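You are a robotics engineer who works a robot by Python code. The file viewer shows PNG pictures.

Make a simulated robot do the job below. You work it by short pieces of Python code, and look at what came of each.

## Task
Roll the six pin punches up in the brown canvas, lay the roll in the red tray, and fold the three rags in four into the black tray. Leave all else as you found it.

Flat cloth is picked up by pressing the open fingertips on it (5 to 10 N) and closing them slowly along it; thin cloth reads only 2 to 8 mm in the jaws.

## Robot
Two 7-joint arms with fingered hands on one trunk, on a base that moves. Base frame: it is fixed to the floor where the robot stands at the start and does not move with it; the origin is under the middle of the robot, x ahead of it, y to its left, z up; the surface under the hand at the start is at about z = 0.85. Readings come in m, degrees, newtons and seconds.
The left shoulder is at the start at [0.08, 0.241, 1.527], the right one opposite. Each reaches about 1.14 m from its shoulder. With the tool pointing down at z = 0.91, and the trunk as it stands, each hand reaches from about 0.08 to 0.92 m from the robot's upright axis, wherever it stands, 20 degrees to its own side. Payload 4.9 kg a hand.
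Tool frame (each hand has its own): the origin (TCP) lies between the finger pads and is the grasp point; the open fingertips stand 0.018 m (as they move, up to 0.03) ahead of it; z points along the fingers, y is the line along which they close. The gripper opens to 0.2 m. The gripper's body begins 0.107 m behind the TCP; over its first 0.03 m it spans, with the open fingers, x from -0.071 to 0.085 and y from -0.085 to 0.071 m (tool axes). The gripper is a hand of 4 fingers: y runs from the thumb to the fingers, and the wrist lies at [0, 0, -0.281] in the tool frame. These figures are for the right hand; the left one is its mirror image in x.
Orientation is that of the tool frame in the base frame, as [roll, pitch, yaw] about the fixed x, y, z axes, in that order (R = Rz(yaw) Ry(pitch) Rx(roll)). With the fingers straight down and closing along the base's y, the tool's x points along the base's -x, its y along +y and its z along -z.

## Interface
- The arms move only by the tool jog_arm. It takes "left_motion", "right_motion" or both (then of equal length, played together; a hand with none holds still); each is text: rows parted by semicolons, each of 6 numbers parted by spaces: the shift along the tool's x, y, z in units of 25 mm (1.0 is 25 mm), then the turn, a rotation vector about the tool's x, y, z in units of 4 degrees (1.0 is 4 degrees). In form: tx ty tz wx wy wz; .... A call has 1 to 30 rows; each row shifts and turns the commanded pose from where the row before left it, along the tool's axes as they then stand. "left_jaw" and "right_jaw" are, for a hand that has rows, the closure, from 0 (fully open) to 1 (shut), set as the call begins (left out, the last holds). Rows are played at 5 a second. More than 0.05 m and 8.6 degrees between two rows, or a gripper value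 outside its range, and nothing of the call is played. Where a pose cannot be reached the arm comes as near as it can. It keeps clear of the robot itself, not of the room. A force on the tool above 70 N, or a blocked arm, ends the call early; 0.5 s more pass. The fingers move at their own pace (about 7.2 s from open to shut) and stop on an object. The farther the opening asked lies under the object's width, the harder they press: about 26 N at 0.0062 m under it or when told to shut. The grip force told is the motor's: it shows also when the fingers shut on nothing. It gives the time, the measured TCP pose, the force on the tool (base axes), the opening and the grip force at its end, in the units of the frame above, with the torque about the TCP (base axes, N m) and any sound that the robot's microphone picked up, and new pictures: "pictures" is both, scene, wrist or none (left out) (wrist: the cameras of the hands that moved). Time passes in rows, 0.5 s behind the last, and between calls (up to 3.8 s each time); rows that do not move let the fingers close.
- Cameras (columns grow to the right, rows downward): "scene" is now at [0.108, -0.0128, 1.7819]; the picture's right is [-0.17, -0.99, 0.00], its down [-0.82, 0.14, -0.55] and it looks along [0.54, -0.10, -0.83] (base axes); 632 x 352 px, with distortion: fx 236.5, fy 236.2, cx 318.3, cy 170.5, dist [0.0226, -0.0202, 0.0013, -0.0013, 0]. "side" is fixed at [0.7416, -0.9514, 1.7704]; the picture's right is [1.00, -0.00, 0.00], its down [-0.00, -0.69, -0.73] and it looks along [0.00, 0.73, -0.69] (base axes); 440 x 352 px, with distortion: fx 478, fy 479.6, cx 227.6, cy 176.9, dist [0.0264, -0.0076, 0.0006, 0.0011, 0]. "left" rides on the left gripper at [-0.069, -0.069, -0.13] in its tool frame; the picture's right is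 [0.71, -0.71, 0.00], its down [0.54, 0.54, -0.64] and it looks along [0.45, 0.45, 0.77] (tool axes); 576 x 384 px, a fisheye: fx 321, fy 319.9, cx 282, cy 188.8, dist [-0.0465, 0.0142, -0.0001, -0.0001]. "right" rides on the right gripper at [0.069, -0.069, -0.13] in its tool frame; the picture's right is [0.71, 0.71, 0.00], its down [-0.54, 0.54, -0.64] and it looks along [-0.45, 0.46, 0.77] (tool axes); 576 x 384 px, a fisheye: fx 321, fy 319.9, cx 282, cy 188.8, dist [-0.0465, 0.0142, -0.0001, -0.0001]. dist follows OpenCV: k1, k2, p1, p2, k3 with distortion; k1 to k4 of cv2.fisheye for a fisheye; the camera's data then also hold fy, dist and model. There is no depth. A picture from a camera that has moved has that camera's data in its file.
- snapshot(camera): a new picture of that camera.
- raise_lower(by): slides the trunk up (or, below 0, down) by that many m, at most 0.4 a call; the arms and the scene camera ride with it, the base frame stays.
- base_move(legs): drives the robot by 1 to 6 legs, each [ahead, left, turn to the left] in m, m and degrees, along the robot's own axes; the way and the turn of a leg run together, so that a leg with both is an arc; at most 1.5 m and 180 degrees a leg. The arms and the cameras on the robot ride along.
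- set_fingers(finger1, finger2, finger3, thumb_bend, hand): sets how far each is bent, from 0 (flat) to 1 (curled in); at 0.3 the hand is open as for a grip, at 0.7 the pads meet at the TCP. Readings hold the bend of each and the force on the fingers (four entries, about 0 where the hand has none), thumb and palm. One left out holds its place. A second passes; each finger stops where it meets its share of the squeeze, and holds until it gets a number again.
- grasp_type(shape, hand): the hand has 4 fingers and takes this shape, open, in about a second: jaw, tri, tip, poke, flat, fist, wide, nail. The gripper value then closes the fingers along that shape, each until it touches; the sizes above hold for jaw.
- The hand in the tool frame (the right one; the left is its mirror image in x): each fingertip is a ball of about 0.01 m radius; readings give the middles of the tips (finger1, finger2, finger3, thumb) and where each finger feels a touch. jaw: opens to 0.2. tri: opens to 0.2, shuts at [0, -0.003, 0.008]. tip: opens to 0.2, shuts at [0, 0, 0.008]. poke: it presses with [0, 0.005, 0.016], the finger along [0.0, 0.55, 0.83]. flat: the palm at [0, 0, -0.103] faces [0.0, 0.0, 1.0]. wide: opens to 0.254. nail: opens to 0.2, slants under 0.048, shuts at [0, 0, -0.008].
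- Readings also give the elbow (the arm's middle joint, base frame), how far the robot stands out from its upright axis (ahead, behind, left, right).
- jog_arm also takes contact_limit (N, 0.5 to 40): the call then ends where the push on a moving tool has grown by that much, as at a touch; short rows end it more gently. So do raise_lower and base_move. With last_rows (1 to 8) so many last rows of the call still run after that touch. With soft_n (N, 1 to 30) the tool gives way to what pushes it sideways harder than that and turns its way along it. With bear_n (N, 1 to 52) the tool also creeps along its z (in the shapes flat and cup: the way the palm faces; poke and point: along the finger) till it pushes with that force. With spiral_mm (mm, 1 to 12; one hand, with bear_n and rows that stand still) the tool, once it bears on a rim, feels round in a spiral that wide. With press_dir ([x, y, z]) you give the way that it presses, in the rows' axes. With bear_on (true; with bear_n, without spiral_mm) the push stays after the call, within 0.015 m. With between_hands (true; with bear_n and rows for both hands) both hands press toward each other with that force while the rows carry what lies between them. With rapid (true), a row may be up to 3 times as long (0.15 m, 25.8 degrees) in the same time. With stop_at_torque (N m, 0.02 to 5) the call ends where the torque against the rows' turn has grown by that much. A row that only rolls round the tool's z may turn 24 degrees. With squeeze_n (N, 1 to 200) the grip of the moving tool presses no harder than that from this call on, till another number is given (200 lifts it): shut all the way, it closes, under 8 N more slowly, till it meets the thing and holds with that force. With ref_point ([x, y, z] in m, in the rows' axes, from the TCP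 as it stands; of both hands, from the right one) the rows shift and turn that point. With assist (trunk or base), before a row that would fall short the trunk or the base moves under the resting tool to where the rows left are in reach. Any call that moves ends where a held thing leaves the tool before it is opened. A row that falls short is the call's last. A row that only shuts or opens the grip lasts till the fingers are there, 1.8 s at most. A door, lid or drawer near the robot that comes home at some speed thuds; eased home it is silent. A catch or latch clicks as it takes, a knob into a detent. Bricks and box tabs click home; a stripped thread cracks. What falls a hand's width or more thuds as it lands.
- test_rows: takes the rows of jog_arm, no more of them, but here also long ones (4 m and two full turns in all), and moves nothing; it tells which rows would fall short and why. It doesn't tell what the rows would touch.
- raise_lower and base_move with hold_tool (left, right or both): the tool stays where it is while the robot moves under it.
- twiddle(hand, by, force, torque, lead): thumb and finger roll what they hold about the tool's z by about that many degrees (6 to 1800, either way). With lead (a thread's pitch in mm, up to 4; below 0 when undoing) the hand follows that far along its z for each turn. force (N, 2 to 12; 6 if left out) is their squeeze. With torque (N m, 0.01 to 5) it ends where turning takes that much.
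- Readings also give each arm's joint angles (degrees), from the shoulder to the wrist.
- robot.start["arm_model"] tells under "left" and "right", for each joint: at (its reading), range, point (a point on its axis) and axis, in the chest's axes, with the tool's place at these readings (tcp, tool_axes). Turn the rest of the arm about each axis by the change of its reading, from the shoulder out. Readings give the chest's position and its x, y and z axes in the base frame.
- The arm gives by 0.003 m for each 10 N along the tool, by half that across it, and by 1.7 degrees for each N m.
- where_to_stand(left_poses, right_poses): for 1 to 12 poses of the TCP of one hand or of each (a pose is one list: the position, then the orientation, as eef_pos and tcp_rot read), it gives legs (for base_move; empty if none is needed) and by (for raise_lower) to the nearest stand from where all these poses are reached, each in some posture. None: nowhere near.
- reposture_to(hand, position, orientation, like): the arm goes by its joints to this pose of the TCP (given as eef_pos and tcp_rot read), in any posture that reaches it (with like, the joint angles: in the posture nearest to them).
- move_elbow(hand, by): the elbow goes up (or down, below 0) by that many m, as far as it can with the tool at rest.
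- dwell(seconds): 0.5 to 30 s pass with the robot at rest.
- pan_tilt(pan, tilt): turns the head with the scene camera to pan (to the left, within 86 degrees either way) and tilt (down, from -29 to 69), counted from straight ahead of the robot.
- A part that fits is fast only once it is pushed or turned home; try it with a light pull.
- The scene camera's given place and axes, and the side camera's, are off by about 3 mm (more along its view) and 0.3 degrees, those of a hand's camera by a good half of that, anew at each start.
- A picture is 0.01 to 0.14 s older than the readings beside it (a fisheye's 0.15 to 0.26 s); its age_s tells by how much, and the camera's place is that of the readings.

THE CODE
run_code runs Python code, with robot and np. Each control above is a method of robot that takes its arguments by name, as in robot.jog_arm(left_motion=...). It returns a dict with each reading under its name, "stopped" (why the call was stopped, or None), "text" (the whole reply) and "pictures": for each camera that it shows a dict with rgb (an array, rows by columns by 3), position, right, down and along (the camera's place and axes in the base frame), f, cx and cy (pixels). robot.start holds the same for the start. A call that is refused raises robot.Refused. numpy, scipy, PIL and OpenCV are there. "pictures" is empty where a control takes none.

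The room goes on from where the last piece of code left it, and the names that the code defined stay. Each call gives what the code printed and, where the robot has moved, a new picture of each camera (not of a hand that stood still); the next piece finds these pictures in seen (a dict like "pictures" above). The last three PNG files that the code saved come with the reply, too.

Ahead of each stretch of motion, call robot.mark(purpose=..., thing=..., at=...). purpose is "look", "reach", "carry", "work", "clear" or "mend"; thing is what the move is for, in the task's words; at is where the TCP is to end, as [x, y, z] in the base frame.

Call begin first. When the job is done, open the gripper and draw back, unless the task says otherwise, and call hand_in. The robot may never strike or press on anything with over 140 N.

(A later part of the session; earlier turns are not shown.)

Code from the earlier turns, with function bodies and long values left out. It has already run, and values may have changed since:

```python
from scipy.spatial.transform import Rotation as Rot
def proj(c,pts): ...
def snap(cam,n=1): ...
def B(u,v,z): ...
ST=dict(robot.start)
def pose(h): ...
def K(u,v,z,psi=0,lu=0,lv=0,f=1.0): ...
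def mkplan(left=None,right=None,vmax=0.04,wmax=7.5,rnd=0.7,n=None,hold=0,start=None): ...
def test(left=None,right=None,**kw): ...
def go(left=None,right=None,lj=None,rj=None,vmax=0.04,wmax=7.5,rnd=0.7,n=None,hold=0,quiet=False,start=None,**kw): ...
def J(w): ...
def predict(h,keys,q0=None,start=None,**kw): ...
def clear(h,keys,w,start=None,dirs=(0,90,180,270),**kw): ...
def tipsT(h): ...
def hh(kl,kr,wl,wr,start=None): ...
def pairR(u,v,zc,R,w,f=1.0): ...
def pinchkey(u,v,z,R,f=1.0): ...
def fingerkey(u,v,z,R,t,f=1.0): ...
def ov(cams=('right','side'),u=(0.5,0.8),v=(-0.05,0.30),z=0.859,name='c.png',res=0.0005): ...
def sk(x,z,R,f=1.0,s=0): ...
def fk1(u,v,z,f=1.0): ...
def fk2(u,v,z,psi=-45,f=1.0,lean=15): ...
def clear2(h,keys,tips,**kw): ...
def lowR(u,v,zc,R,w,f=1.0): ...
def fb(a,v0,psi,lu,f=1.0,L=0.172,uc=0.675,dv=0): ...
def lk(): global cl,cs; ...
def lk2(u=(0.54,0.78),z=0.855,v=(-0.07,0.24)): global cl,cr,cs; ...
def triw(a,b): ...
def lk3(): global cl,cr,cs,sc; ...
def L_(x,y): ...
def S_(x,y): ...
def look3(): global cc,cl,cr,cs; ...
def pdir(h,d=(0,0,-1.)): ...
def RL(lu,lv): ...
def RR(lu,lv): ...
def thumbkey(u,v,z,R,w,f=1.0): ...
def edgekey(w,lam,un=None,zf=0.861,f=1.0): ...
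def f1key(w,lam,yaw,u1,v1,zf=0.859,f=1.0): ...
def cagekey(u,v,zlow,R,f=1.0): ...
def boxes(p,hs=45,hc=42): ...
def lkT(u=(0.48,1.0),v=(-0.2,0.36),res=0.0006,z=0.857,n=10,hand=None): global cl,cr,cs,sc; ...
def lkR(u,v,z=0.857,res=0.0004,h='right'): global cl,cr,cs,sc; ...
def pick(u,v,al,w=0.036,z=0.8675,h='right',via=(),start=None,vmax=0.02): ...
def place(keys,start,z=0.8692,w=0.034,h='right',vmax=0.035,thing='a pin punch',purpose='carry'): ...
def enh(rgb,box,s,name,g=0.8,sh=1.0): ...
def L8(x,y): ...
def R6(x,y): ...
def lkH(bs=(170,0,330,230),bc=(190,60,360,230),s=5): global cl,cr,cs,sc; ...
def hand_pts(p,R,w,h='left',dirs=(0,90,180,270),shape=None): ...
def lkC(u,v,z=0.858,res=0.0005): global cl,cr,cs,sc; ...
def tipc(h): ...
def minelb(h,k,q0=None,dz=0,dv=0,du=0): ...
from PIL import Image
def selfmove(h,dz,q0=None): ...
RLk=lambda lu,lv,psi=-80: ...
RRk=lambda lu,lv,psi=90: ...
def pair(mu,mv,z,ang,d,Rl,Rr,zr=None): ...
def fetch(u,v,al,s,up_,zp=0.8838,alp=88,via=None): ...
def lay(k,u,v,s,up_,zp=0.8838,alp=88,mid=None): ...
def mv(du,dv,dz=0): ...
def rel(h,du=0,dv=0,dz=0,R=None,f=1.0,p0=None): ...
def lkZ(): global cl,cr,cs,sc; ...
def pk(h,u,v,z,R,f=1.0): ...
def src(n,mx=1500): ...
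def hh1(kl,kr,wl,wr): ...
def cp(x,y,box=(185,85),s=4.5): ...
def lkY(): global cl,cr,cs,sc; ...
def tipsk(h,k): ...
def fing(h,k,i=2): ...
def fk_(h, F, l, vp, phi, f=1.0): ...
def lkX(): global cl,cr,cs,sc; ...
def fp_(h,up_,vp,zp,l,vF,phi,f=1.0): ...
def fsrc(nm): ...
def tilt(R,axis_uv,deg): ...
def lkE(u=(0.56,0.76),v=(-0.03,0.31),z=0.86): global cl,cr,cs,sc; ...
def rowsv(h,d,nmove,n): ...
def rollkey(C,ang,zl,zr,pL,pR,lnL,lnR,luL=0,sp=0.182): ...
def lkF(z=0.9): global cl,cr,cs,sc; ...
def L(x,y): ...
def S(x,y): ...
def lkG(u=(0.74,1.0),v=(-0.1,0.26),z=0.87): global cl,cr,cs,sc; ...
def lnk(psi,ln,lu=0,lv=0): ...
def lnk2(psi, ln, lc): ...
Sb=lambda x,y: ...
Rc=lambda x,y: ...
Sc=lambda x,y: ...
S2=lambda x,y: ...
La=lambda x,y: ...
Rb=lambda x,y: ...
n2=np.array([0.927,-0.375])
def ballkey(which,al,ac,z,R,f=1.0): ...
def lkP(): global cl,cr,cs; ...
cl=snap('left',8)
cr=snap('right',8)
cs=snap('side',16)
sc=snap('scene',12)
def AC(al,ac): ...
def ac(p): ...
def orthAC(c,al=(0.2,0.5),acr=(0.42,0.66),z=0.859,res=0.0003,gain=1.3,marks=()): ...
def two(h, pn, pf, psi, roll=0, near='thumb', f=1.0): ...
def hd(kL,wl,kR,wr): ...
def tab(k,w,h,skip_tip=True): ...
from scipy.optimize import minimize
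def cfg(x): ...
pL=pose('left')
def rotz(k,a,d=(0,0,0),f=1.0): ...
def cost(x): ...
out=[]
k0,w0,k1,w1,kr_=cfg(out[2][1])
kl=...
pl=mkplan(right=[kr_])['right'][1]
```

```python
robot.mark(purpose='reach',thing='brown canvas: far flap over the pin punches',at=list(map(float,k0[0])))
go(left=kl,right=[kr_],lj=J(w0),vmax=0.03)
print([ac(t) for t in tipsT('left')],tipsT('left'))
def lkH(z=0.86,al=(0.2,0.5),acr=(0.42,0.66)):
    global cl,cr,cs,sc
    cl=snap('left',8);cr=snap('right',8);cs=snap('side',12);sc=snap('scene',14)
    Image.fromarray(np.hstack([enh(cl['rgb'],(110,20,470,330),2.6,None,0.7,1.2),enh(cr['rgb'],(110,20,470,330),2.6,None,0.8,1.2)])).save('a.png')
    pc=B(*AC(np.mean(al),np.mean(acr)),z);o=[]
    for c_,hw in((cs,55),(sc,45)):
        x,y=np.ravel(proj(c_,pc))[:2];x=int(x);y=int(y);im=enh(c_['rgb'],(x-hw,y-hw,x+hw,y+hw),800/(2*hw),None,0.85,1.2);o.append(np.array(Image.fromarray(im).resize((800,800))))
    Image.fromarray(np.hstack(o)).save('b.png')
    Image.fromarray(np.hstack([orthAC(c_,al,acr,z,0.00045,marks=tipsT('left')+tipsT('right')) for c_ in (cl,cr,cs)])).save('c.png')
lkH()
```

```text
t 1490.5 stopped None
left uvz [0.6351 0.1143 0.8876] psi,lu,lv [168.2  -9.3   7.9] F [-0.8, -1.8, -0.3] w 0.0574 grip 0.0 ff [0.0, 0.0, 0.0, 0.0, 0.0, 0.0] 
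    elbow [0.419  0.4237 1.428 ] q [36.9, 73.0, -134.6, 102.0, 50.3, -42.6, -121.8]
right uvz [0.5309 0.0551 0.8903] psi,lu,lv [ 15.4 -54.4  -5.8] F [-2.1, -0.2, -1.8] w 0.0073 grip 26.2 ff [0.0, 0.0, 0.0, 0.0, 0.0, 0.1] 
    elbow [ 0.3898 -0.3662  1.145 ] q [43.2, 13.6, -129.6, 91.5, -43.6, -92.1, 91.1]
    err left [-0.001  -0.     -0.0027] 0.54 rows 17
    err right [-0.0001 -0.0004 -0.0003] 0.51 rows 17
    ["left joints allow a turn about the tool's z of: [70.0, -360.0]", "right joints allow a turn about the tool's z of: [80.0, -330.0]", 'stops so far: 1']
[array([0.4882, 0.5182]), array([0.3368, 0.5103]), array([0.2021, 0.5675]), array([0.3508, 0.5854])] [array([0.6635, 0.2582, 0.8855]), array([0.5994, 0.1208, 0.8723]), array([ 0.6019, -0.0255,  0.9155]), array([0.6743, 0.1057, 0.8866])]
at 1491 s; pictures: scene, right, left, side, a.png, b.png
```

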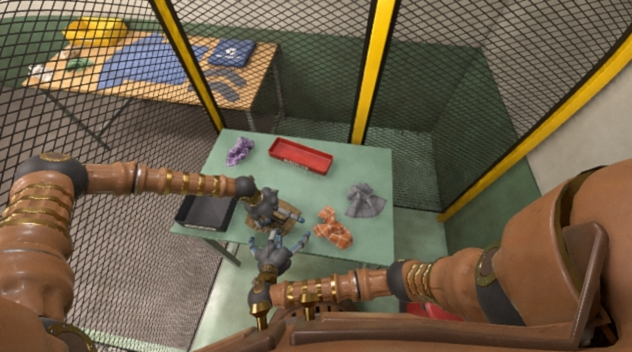

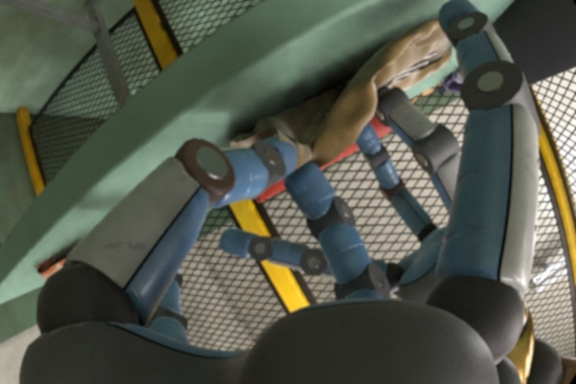

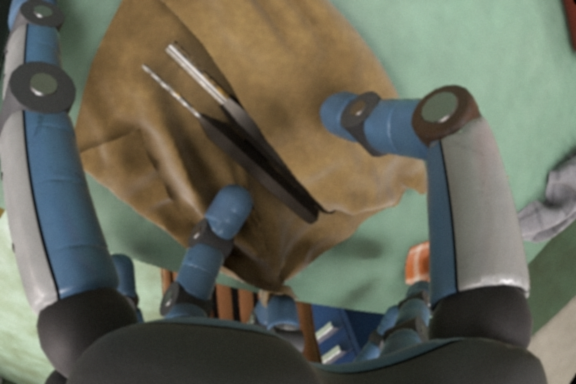

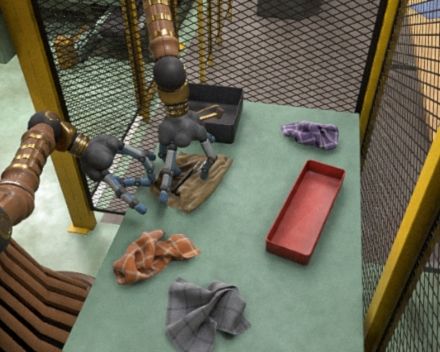

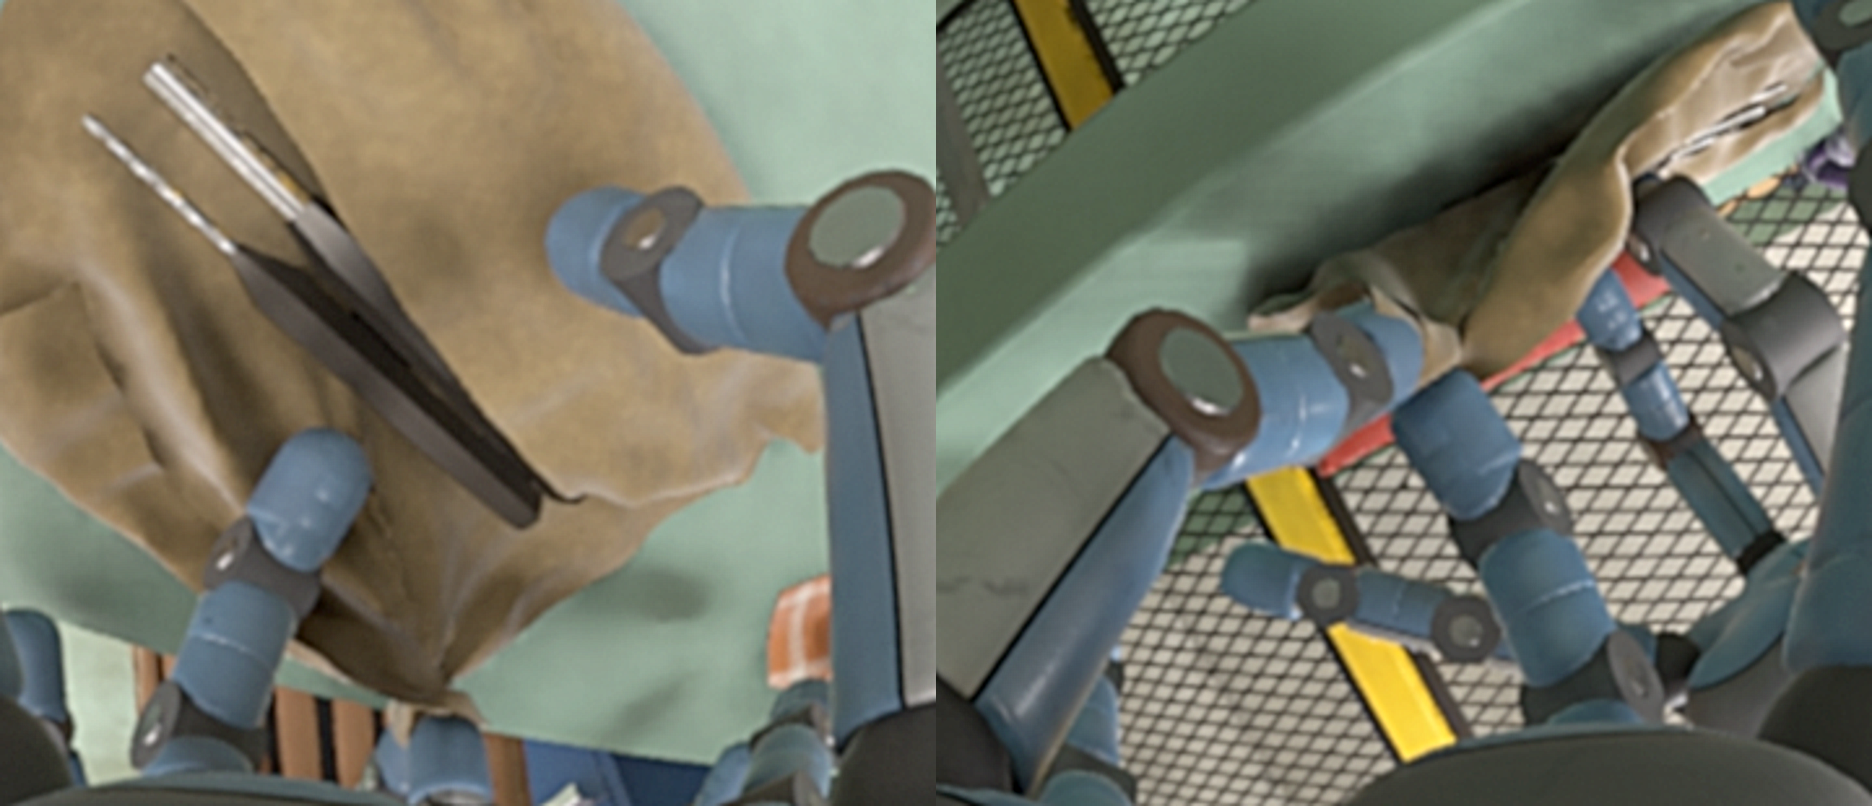

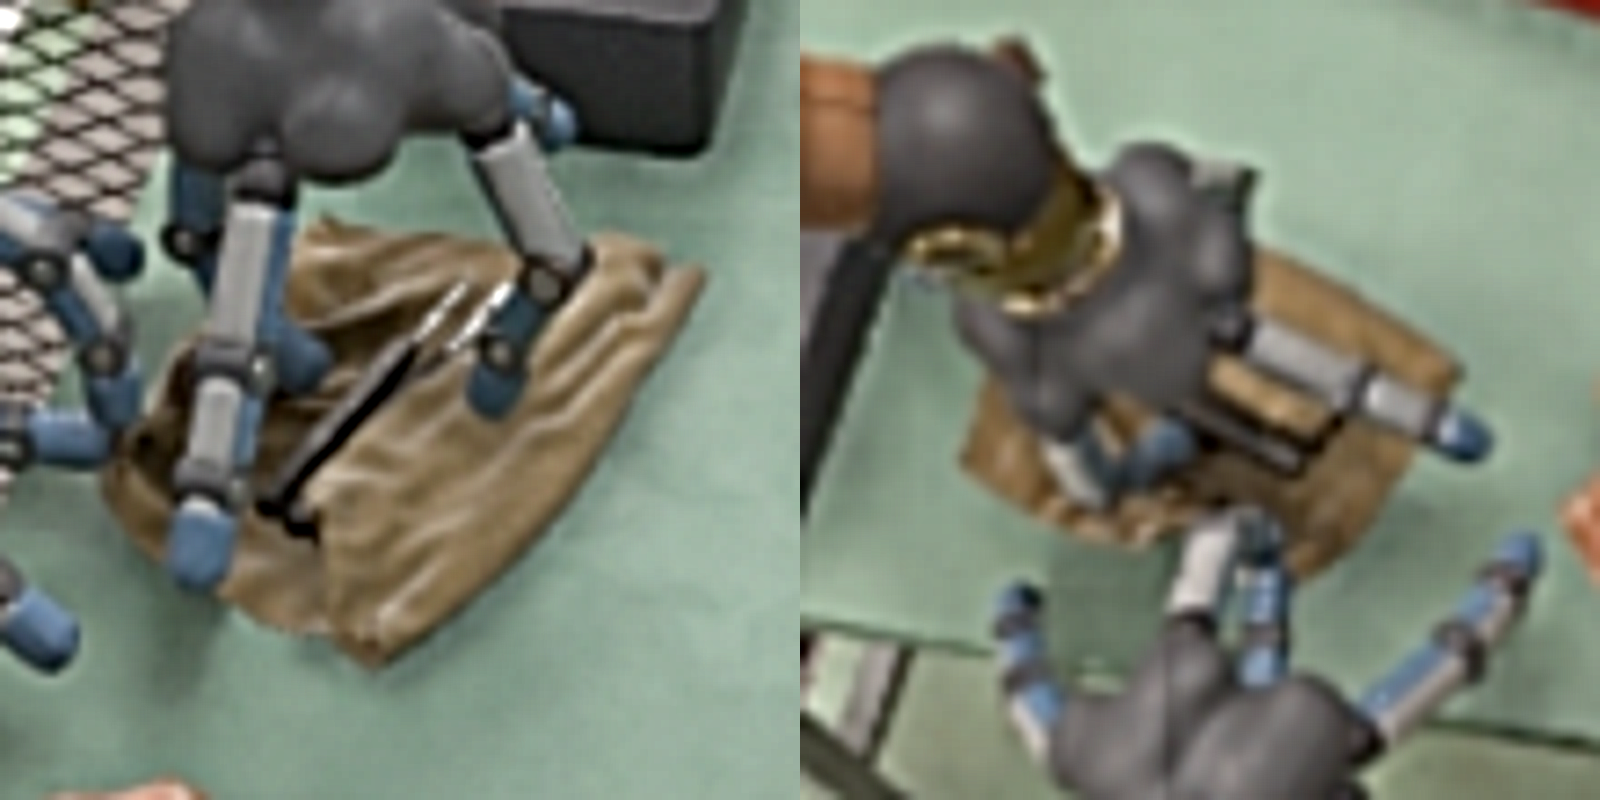

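```python
Image.fromarray(np.hstack([orthAC(c_,(0.2,0.5),(0.42,0.66),0.859,0.0003,marks=tipsT('left')+tipsT('right')) for c_ in (cl,cs)])).save('d.png')
print(ST['left_fingertips'])
```

```text
[[-0.1461, 0.0005, -0.0131], [-0.0003, 0.0385, 0.0083], [0.1457, 0.0001, -0.0135], [0.0, -0.0392, 0.0085]]
at 1491 s; pictures: d.png
```

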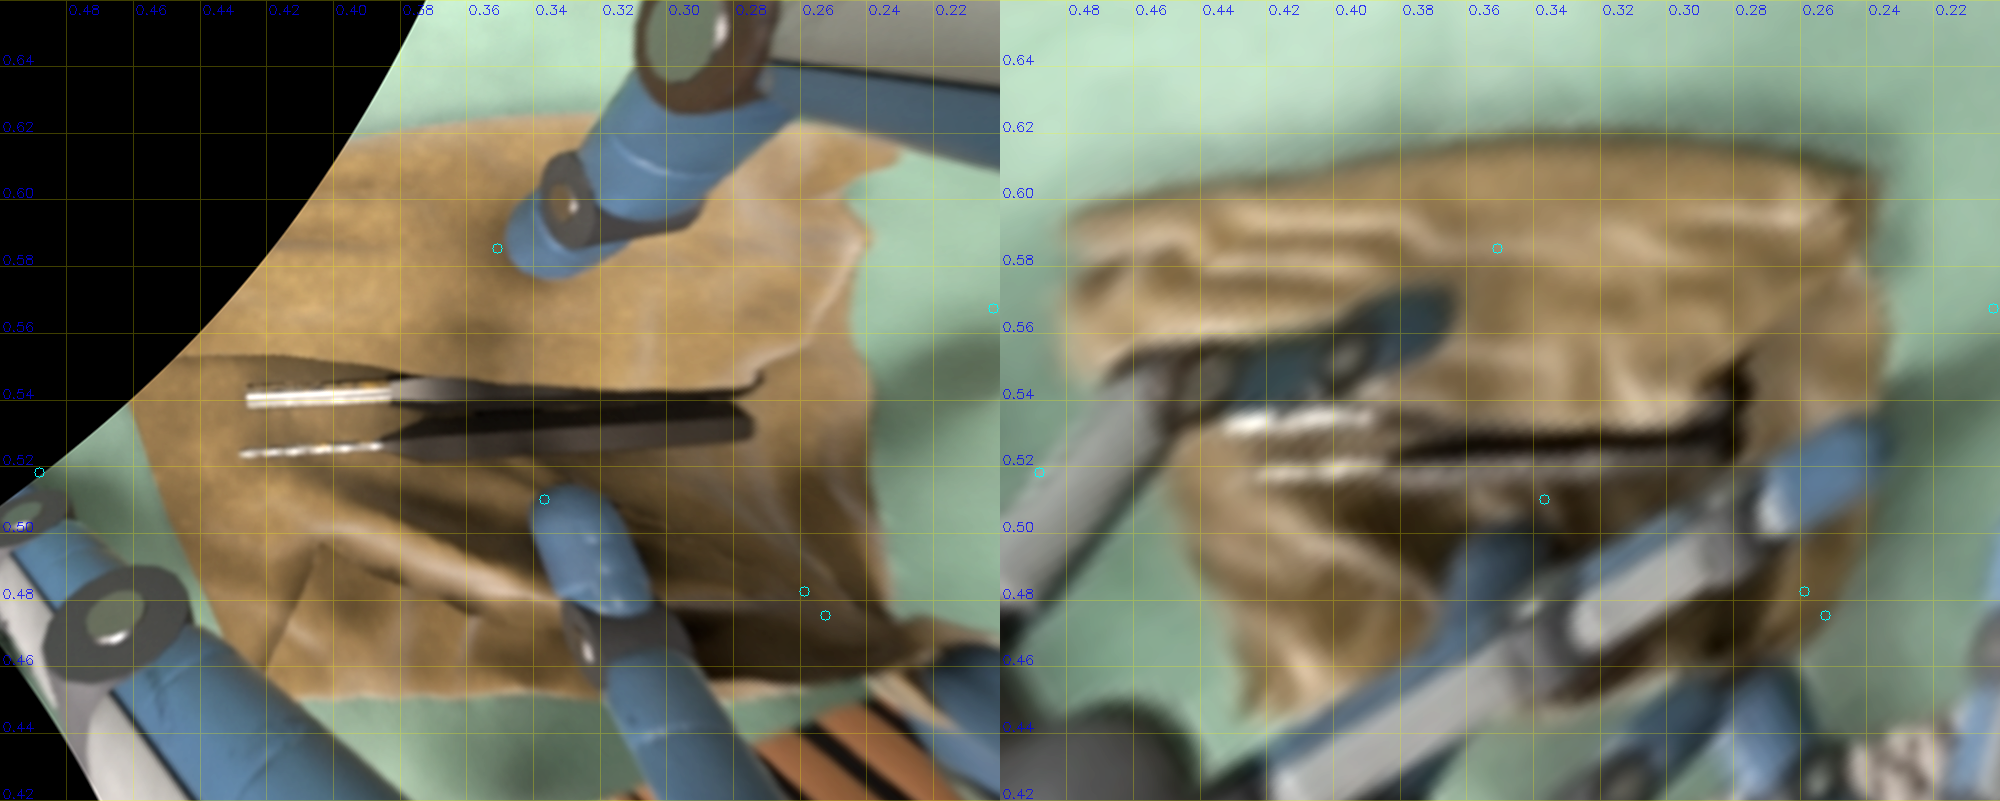

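```python
def stk(acf,zf,zn,acn=0.5115,al=0.343,roll=6.0):
    dal=0.014*(acf-acn)/0.075
    return two('left',(al-0.007,acn,zn),(al-0.007+dal,acf,zf),0,roll,near='f')
ka,wa=stk(0.586,0.8745,0.8622)
kb,wb=stk(0.563,0.8745,0.8628)
print(wa,wb)
robot.mark(purpose='work',thing='brown canvas: draw the far flap over all six pin punches',at=list(map(float,kb[0])))
go(left=[ka],vmax=0.006,hold=1)
print([ac(t) for t in tipsT('left')],tipsT('left'))
go(left=[kb],lj=J(wb),n=4,rnd=0.2,hold=1)
print([ac(t) for t in tipsT('left')],tipsT('left'))
def lkH(z=0.86,al=(0.2,0.5),acr=(0.42,0.66)):
    global cl,cr,cs,sc
    cl=snap('left',8);cr=snap('right',8);cs=snap('side',12);sc=snap('scene',14)
    Image.fromarray(np.hstack([enh(cl['rgb'],(110,20,470,330),2.6,None,0.7,1.2),enh(cr['rgb'],(110,20,470,330),2.6,None,0.8,1.2)])).save('a.png')
    pc=B(*AC(np.mean(al),np.mean(acr)),z);o=[]
    for c_,hw in((cs,55),(sc,45)):
        x,y=np.ravel(proj(c_,pc))[:2];x=int(x);y=int(y);im=enh(c_['rgb'],(x-hw,y-hw,x+hw,y+hw),800/(2*hw),None,0.85,1.2);o.append(np.array(Image.fromarray(im).resize((800,800))))
    Image.fromarray(np.hstack(o)).save('b.png')
    Image.fromarray(np.hstack([orthAC(c_,al,acr,z,0.0004,marks=tipsT('left')+tipsT('right')) for c_ in (cl,cs)])).save('e.png')
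lkH()
```

```text
0.05677676191459491 0.03367895232894906
t 1491.6 stopped None
left uvz [0.6364 0.1138 0.8759] psi,lu,lv [167.8  -8.    7.8] F [-0.2, -1.6, 0.5] w 0.0578 grip 0.0 ff [0.0, 0.0, 0.0, 0.0, 0.0, 0.0] 
    elbow [0.4115 0.4203 1.408 ] q [37.8, 70.2, -132.7, 99.6, 52.4, -44.5, -126.9]
    err left [ 0.0002  0.0006 -0.0003] 0.35 rows 5
    ["left joints allow a turn about the tool's z of: [60.0, -360.0]", 'stops so far: 1']
[array([0.4885, 0.5209]), array([0.337 , 0.5113]), array([0.2022, 0.5682]), array([0.3504, 0.5868])] [array([0.6661, 0.2575, 0.8737]), array([0.6004, 0.1207, 0.8614]), array([ 0.6026, -0.0257,  0.9041]), array([0.6754, 0.1048, 0.874 ])]
t 1493.8 stopped stopped in row 5 (left hand): the held thing left the tool; the commanded pose is now the measured one
left uvz [0.6238 0.1154 0.8769] psi,lu,lv [168.  -10.9   8.2] F [-0.6, -1.7, -0.5] w 0.0376 grip 0.1 ff [0.0, 0.0, 0.1, 0.0, 0.1, 0.1] 
    elbow [0.3889 0.4325 1.4   ] q [41.3, 69.2, -133.8, 102.9, 45.1, -44.6, -123.2]
    err left [-0.0005 -0.0002  0.0005] 0.33 rows 5
    ["left joints allow a turn about the tool's z of: [70.0, -360.0]", 'stops so far: 1', 'stopped in row 5 (left hand): the held thing left the tool; the commanded pose is now the measured one']
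[array([0.485 , 0.5078]), array([0.336, 0.511]), array([0.1985, 0.5556]), array([0.3457, 0.5663])] [array([0.6526, 0.2592, 0.875 ]), array([0.5997, 0.1199, 0.8634]), array([ 0.5895, -0.0243,  0.9044]), array([0.6546, 0.1081, 0.8754])]
at 1495 s; pictures: scene, left, side, a.png, b.png, e.png
```

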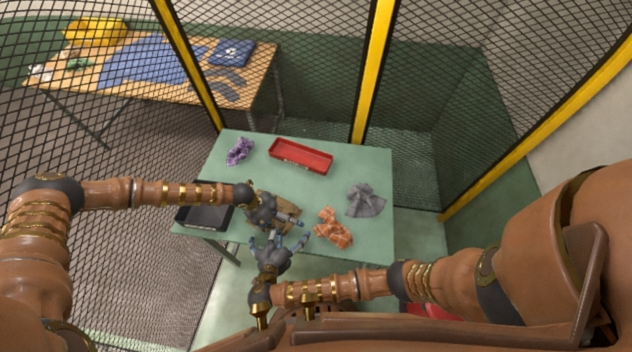

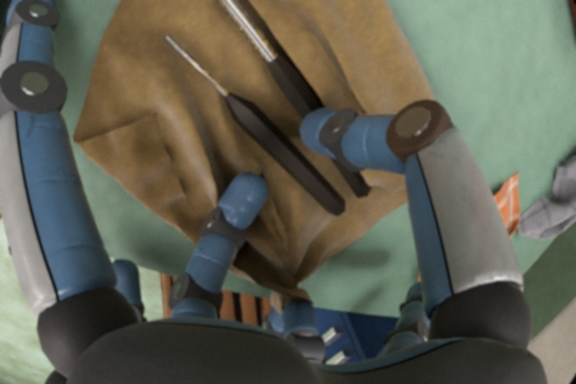

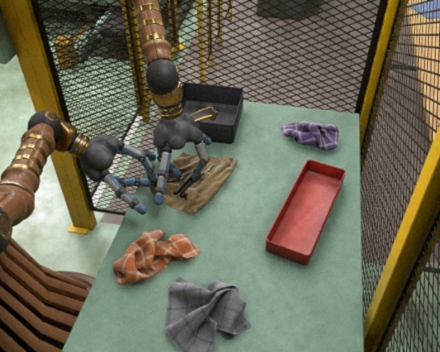

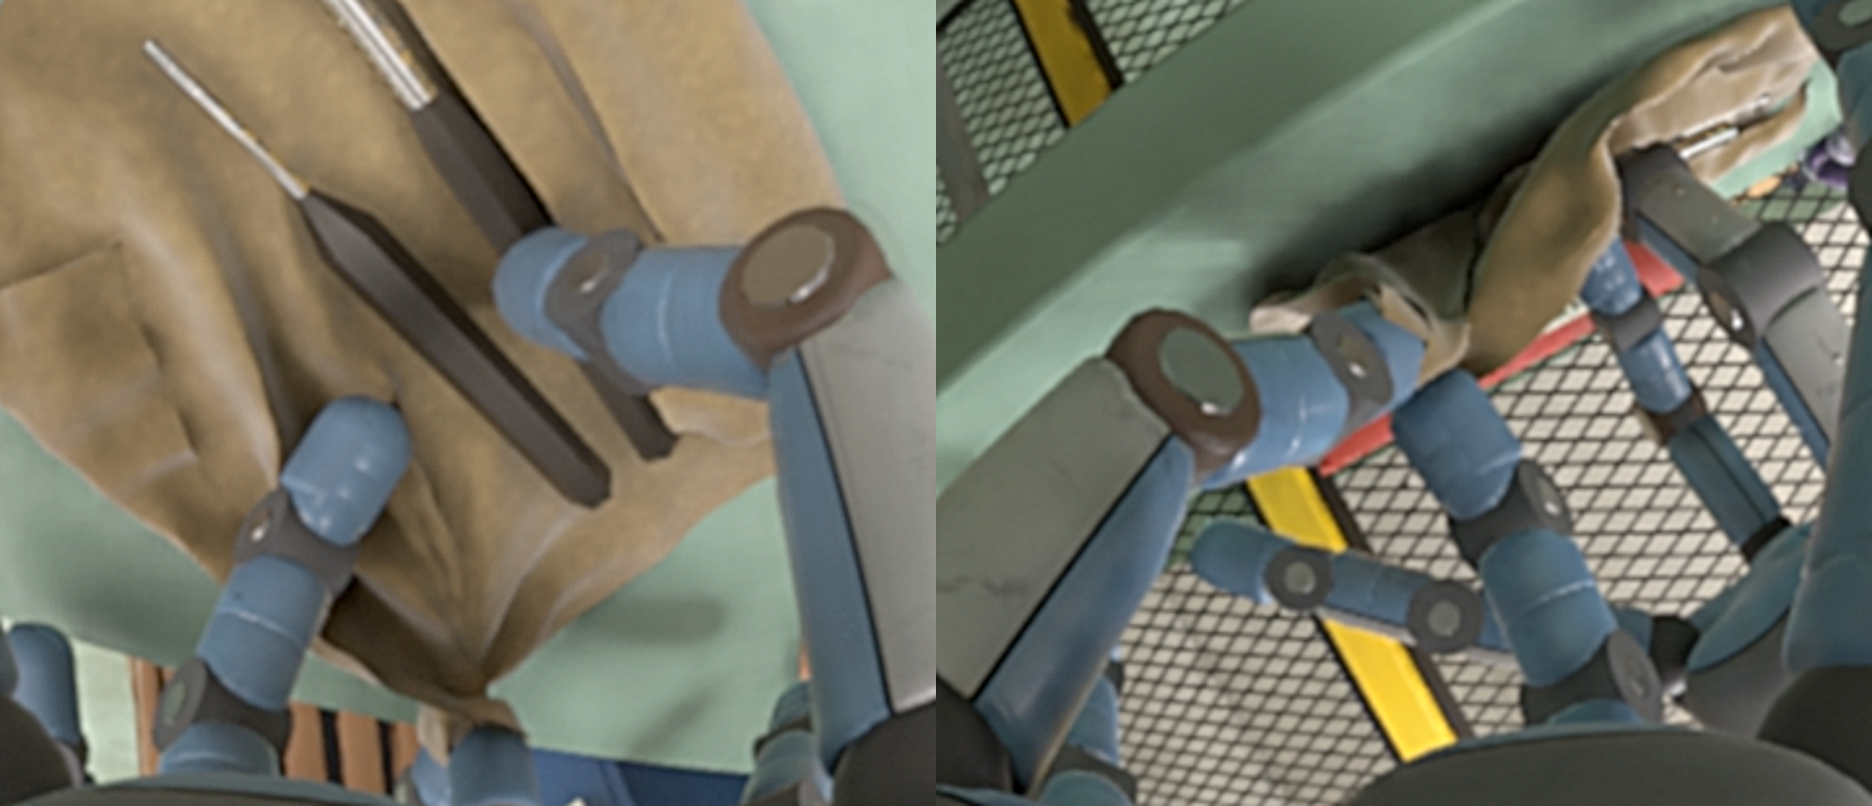

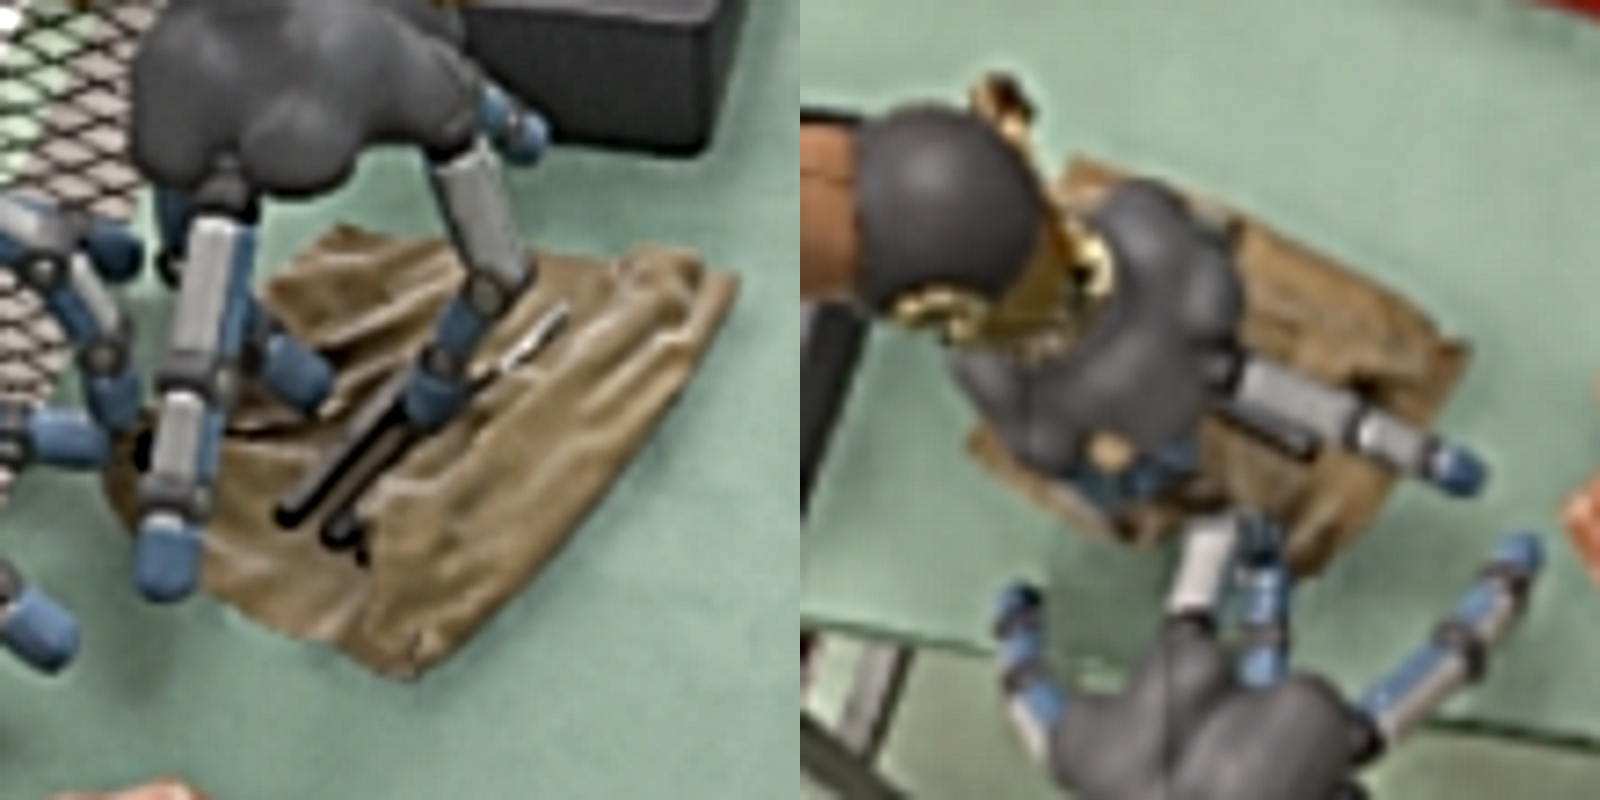

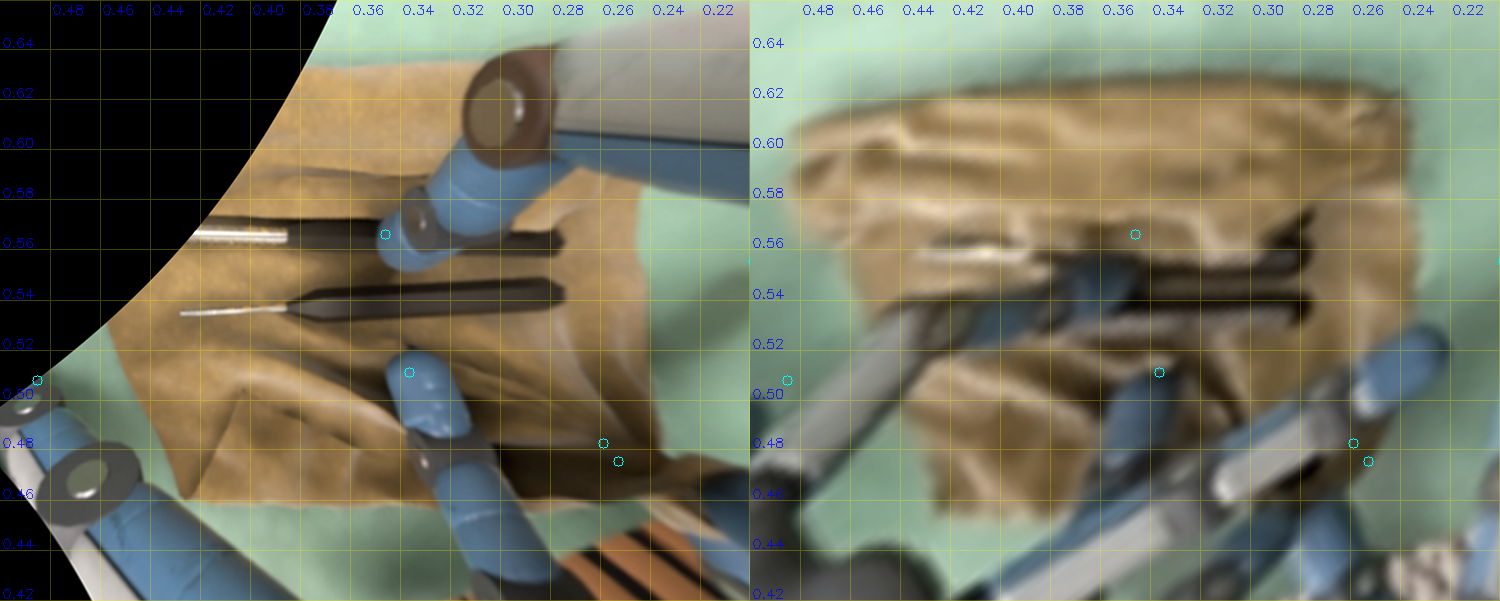

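```python
ka,wa=stk(0.603,0.8735,0.8635,acn=0.521,al=0.341)
kb,wb=stk(0.552,0.8735,0.8645,acn=0.521,al=0.341)
print(wa,wb)
pR=pose('right');kr=[(pR[0]+B(*(0.005*n2),-0.001),pR[1],1.0)]
print(hd(ka,wa,kr[0],0.007),hd(kb,wb,kr[0],0.007))
pL=pose('left');kup=(ka[0]+[0,0,0.007],ka[1],1.0)
robot.mark(purpose='mend',thing='brown canvas: thumb onto the far flap',at=list(map(float,ka[0])))
go(left=[(pL[0]+B(0.004,-0.001,0.006),pL[1],1.0),kup,ka],right=kr,lj=J(wa),n=9,hold=1)
print([ac(t) for t in tipsT('left')],tipsT('left'))
lkH()
```

```text
0.0640117489576215 0.012793898285772671
0.03708983148882776 0.017586885069046262
t 1497.1 stopped None
left uvz [0.6481 0.107  0.8776] psi,lu,lv [168.3  -5.8   7.2] F [-0.9, -0.8, 2.3] w 0.0637 grip 0.1 ff [0.0, 0.0, 0.0, 0.1, 0.0, 0.1] 
    elbow [0.4301 0.4075 1.413 ] q [34.6, 70.9, -131.5, 97.1, 57.6, -45.5, -128.5]
right uvz [0.5357 0.0529 0.8894] psi,lu,lv [ 15.4 -54.3  -5.8] F [-3.1, 0.6, -2.1] w 0.0073 grip 26.2 ff [0.1, 0.0, 0.1, 0.1, 0.0, 0.1] 
    elbow [ 0.3931 -0.3676  1.146 ] q [43.4, 14.2, -129.6, 91.7, -43.2, -91.9, 91.2]
    err left [-0.0002  0.      0.0012] 0.37 rows 10
    err right [ 0.0001 -0.0004  0.0002] 0.0 rows 10
    ["left joints allow a turn about the tool's z of: [60.0, -360.0]", "right joints allow a turn about the tool's z of: [80.0, -330.0]", 'stops so far: 1']
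[array([0.4864, 0.5333]), array([0.3343, 0.522 ]), array([0.1996, 0.5838]), array([0.3485, 0.6019])] [array([0.6768, 0.2509, 0.8757]), array([0.6093, 0.1141, 0.8648]), array([ 0.6161, -0.0339,  0.9049]), array([0.6887, 0.0973, 0.8751])]
at 1497 s; pictures: scene, right, left, side, a.png, b.png, e.png
```

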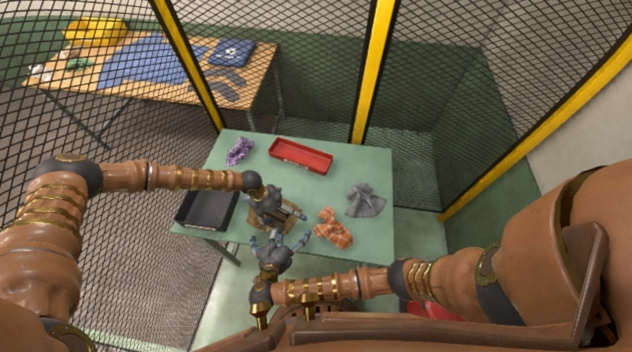

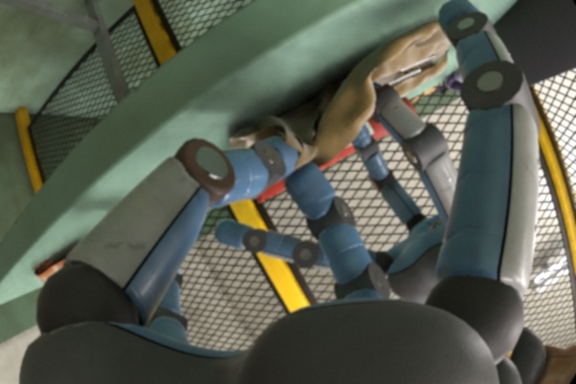

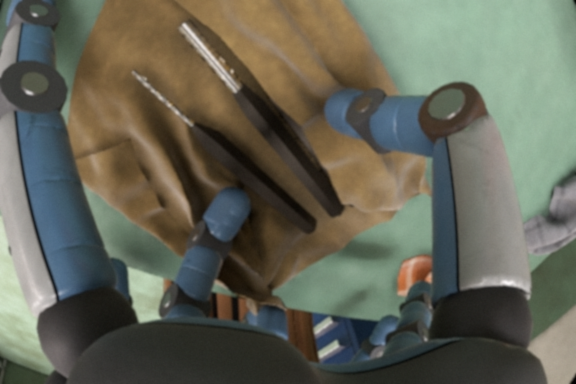

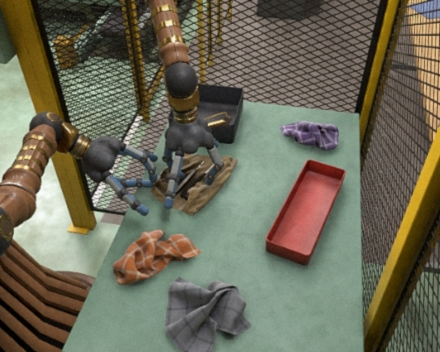

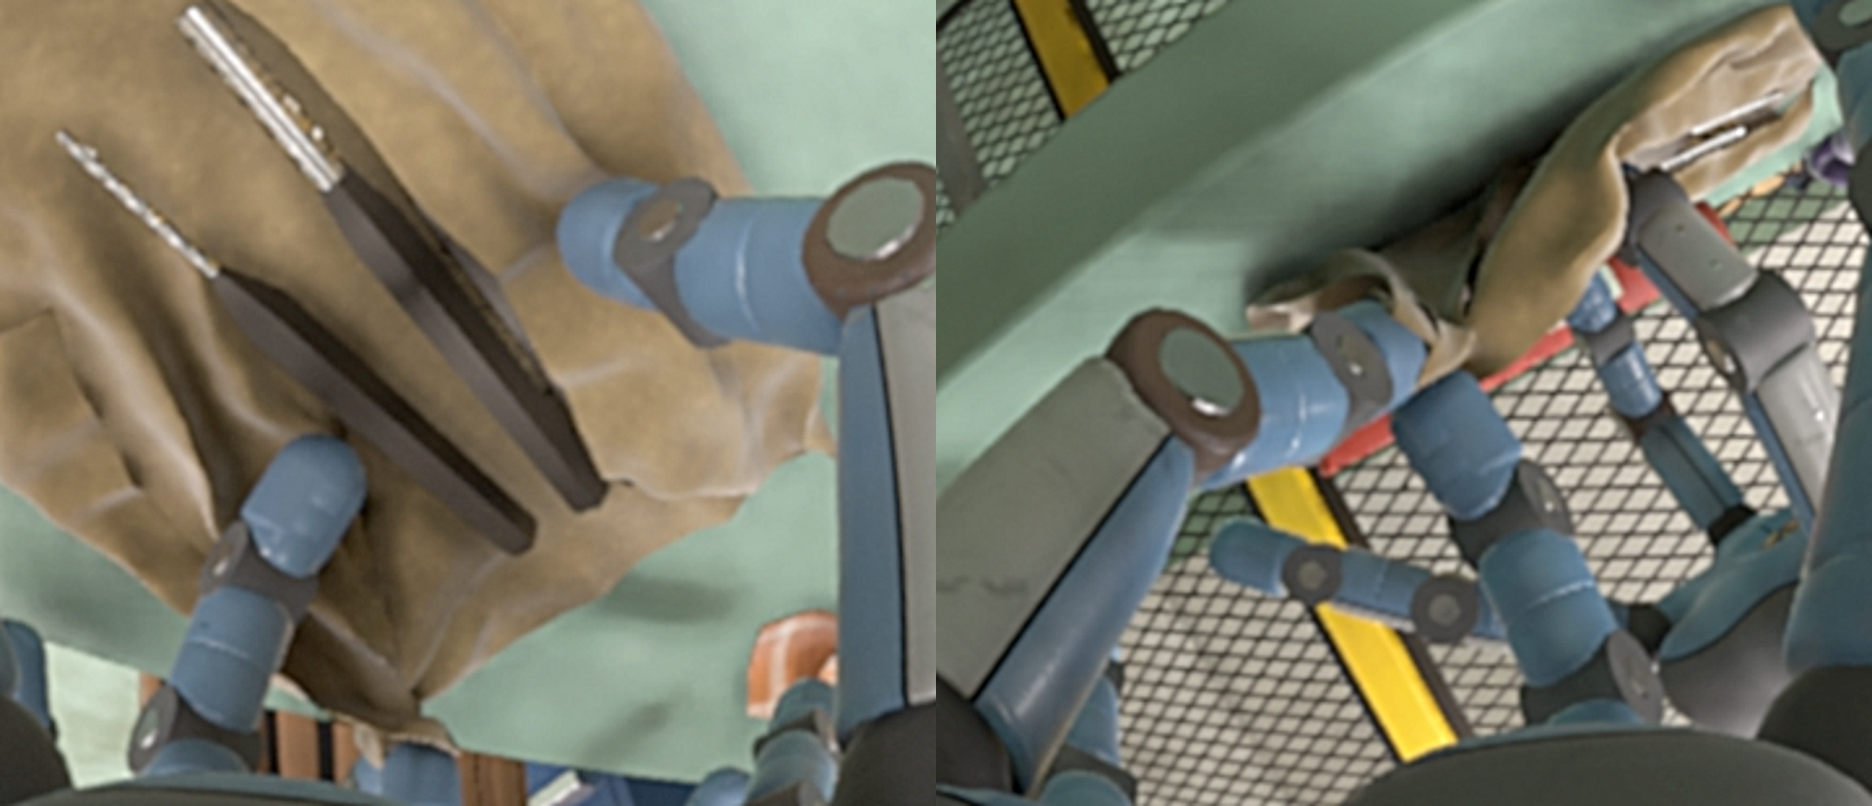

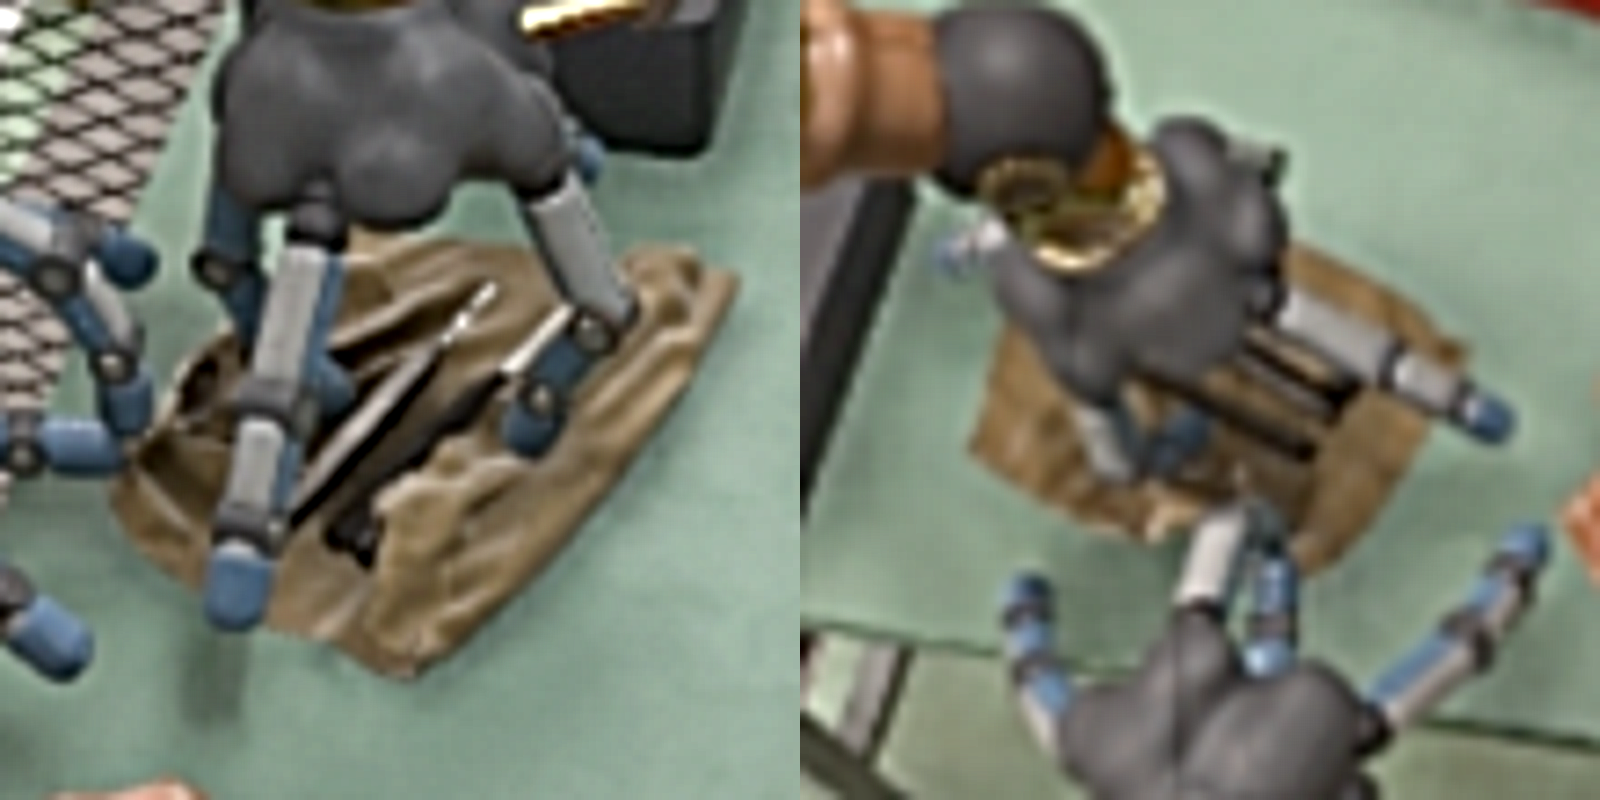

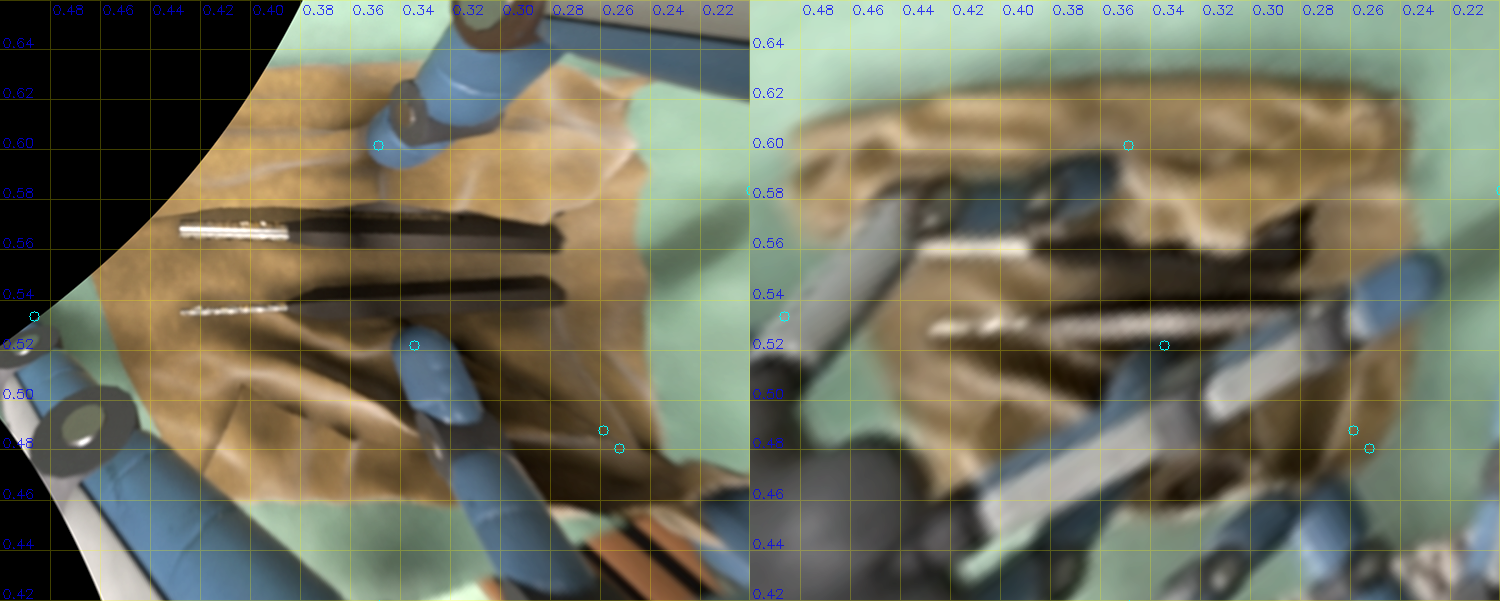

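```python
kb,wb=stk(0.5505,0.8732,0.8645,acn=0.518,al=0.341)
robot.mark(purpose='work',thing='brown canvas: draw the far flap over all six pin punches',at=list(map(float,kb[0])))
go(left=[kb],lj=J(wb),n=9,rnd=0.2,hold=1,start={'left':ka[:2]})
print([ac(t) for t in tipsT('left')],tipsT('left'))
lkH()
```

```text
t 1498.5 stopped stopped in row 6 (left hand): the held thing left the tool; the commanded pose is now the measured one
left uvz [0.6303 0.1103 0.8772] psi,lu,lv [168.  -10.4   8.5] F [0.6, -1.2, 0.8] w 0.0284 grip 7.2 ff [0.0, 0.1, 0.1, 0.0, 0.6, 0.0] 
    elbow [0.3981 0.4271 1.402 ] q [39.8, 69.4, -133.4, 101.8, 47.1, -44.1, -123.7]
    err left [ 0.0105 -0.003   0.0007] 2.82 rows 10
    ["left joints allow a turn about the tool's z of: [70.0, -360.0]", 'stops so far: 1', 'stopped in row 6 (left hand): the held thing left the tool; the commanded pose is now the measured one']
[array([0.4742, 0.5189]), array([0.3351, 0.5273]), array([0.2042, 0.5637]), array([0.3412, 0.5628])] [array([0.6589, 0.245 , 0.8691]), array([0.6145, 0.1129, 0.8687]), array([ 0.5991, -0.0221,  0.899 ]), array([0.6497, 0.1052, 0.8758])]
at 1501 s; pictures: scene, left, side, a.png, b.png, e.png
```

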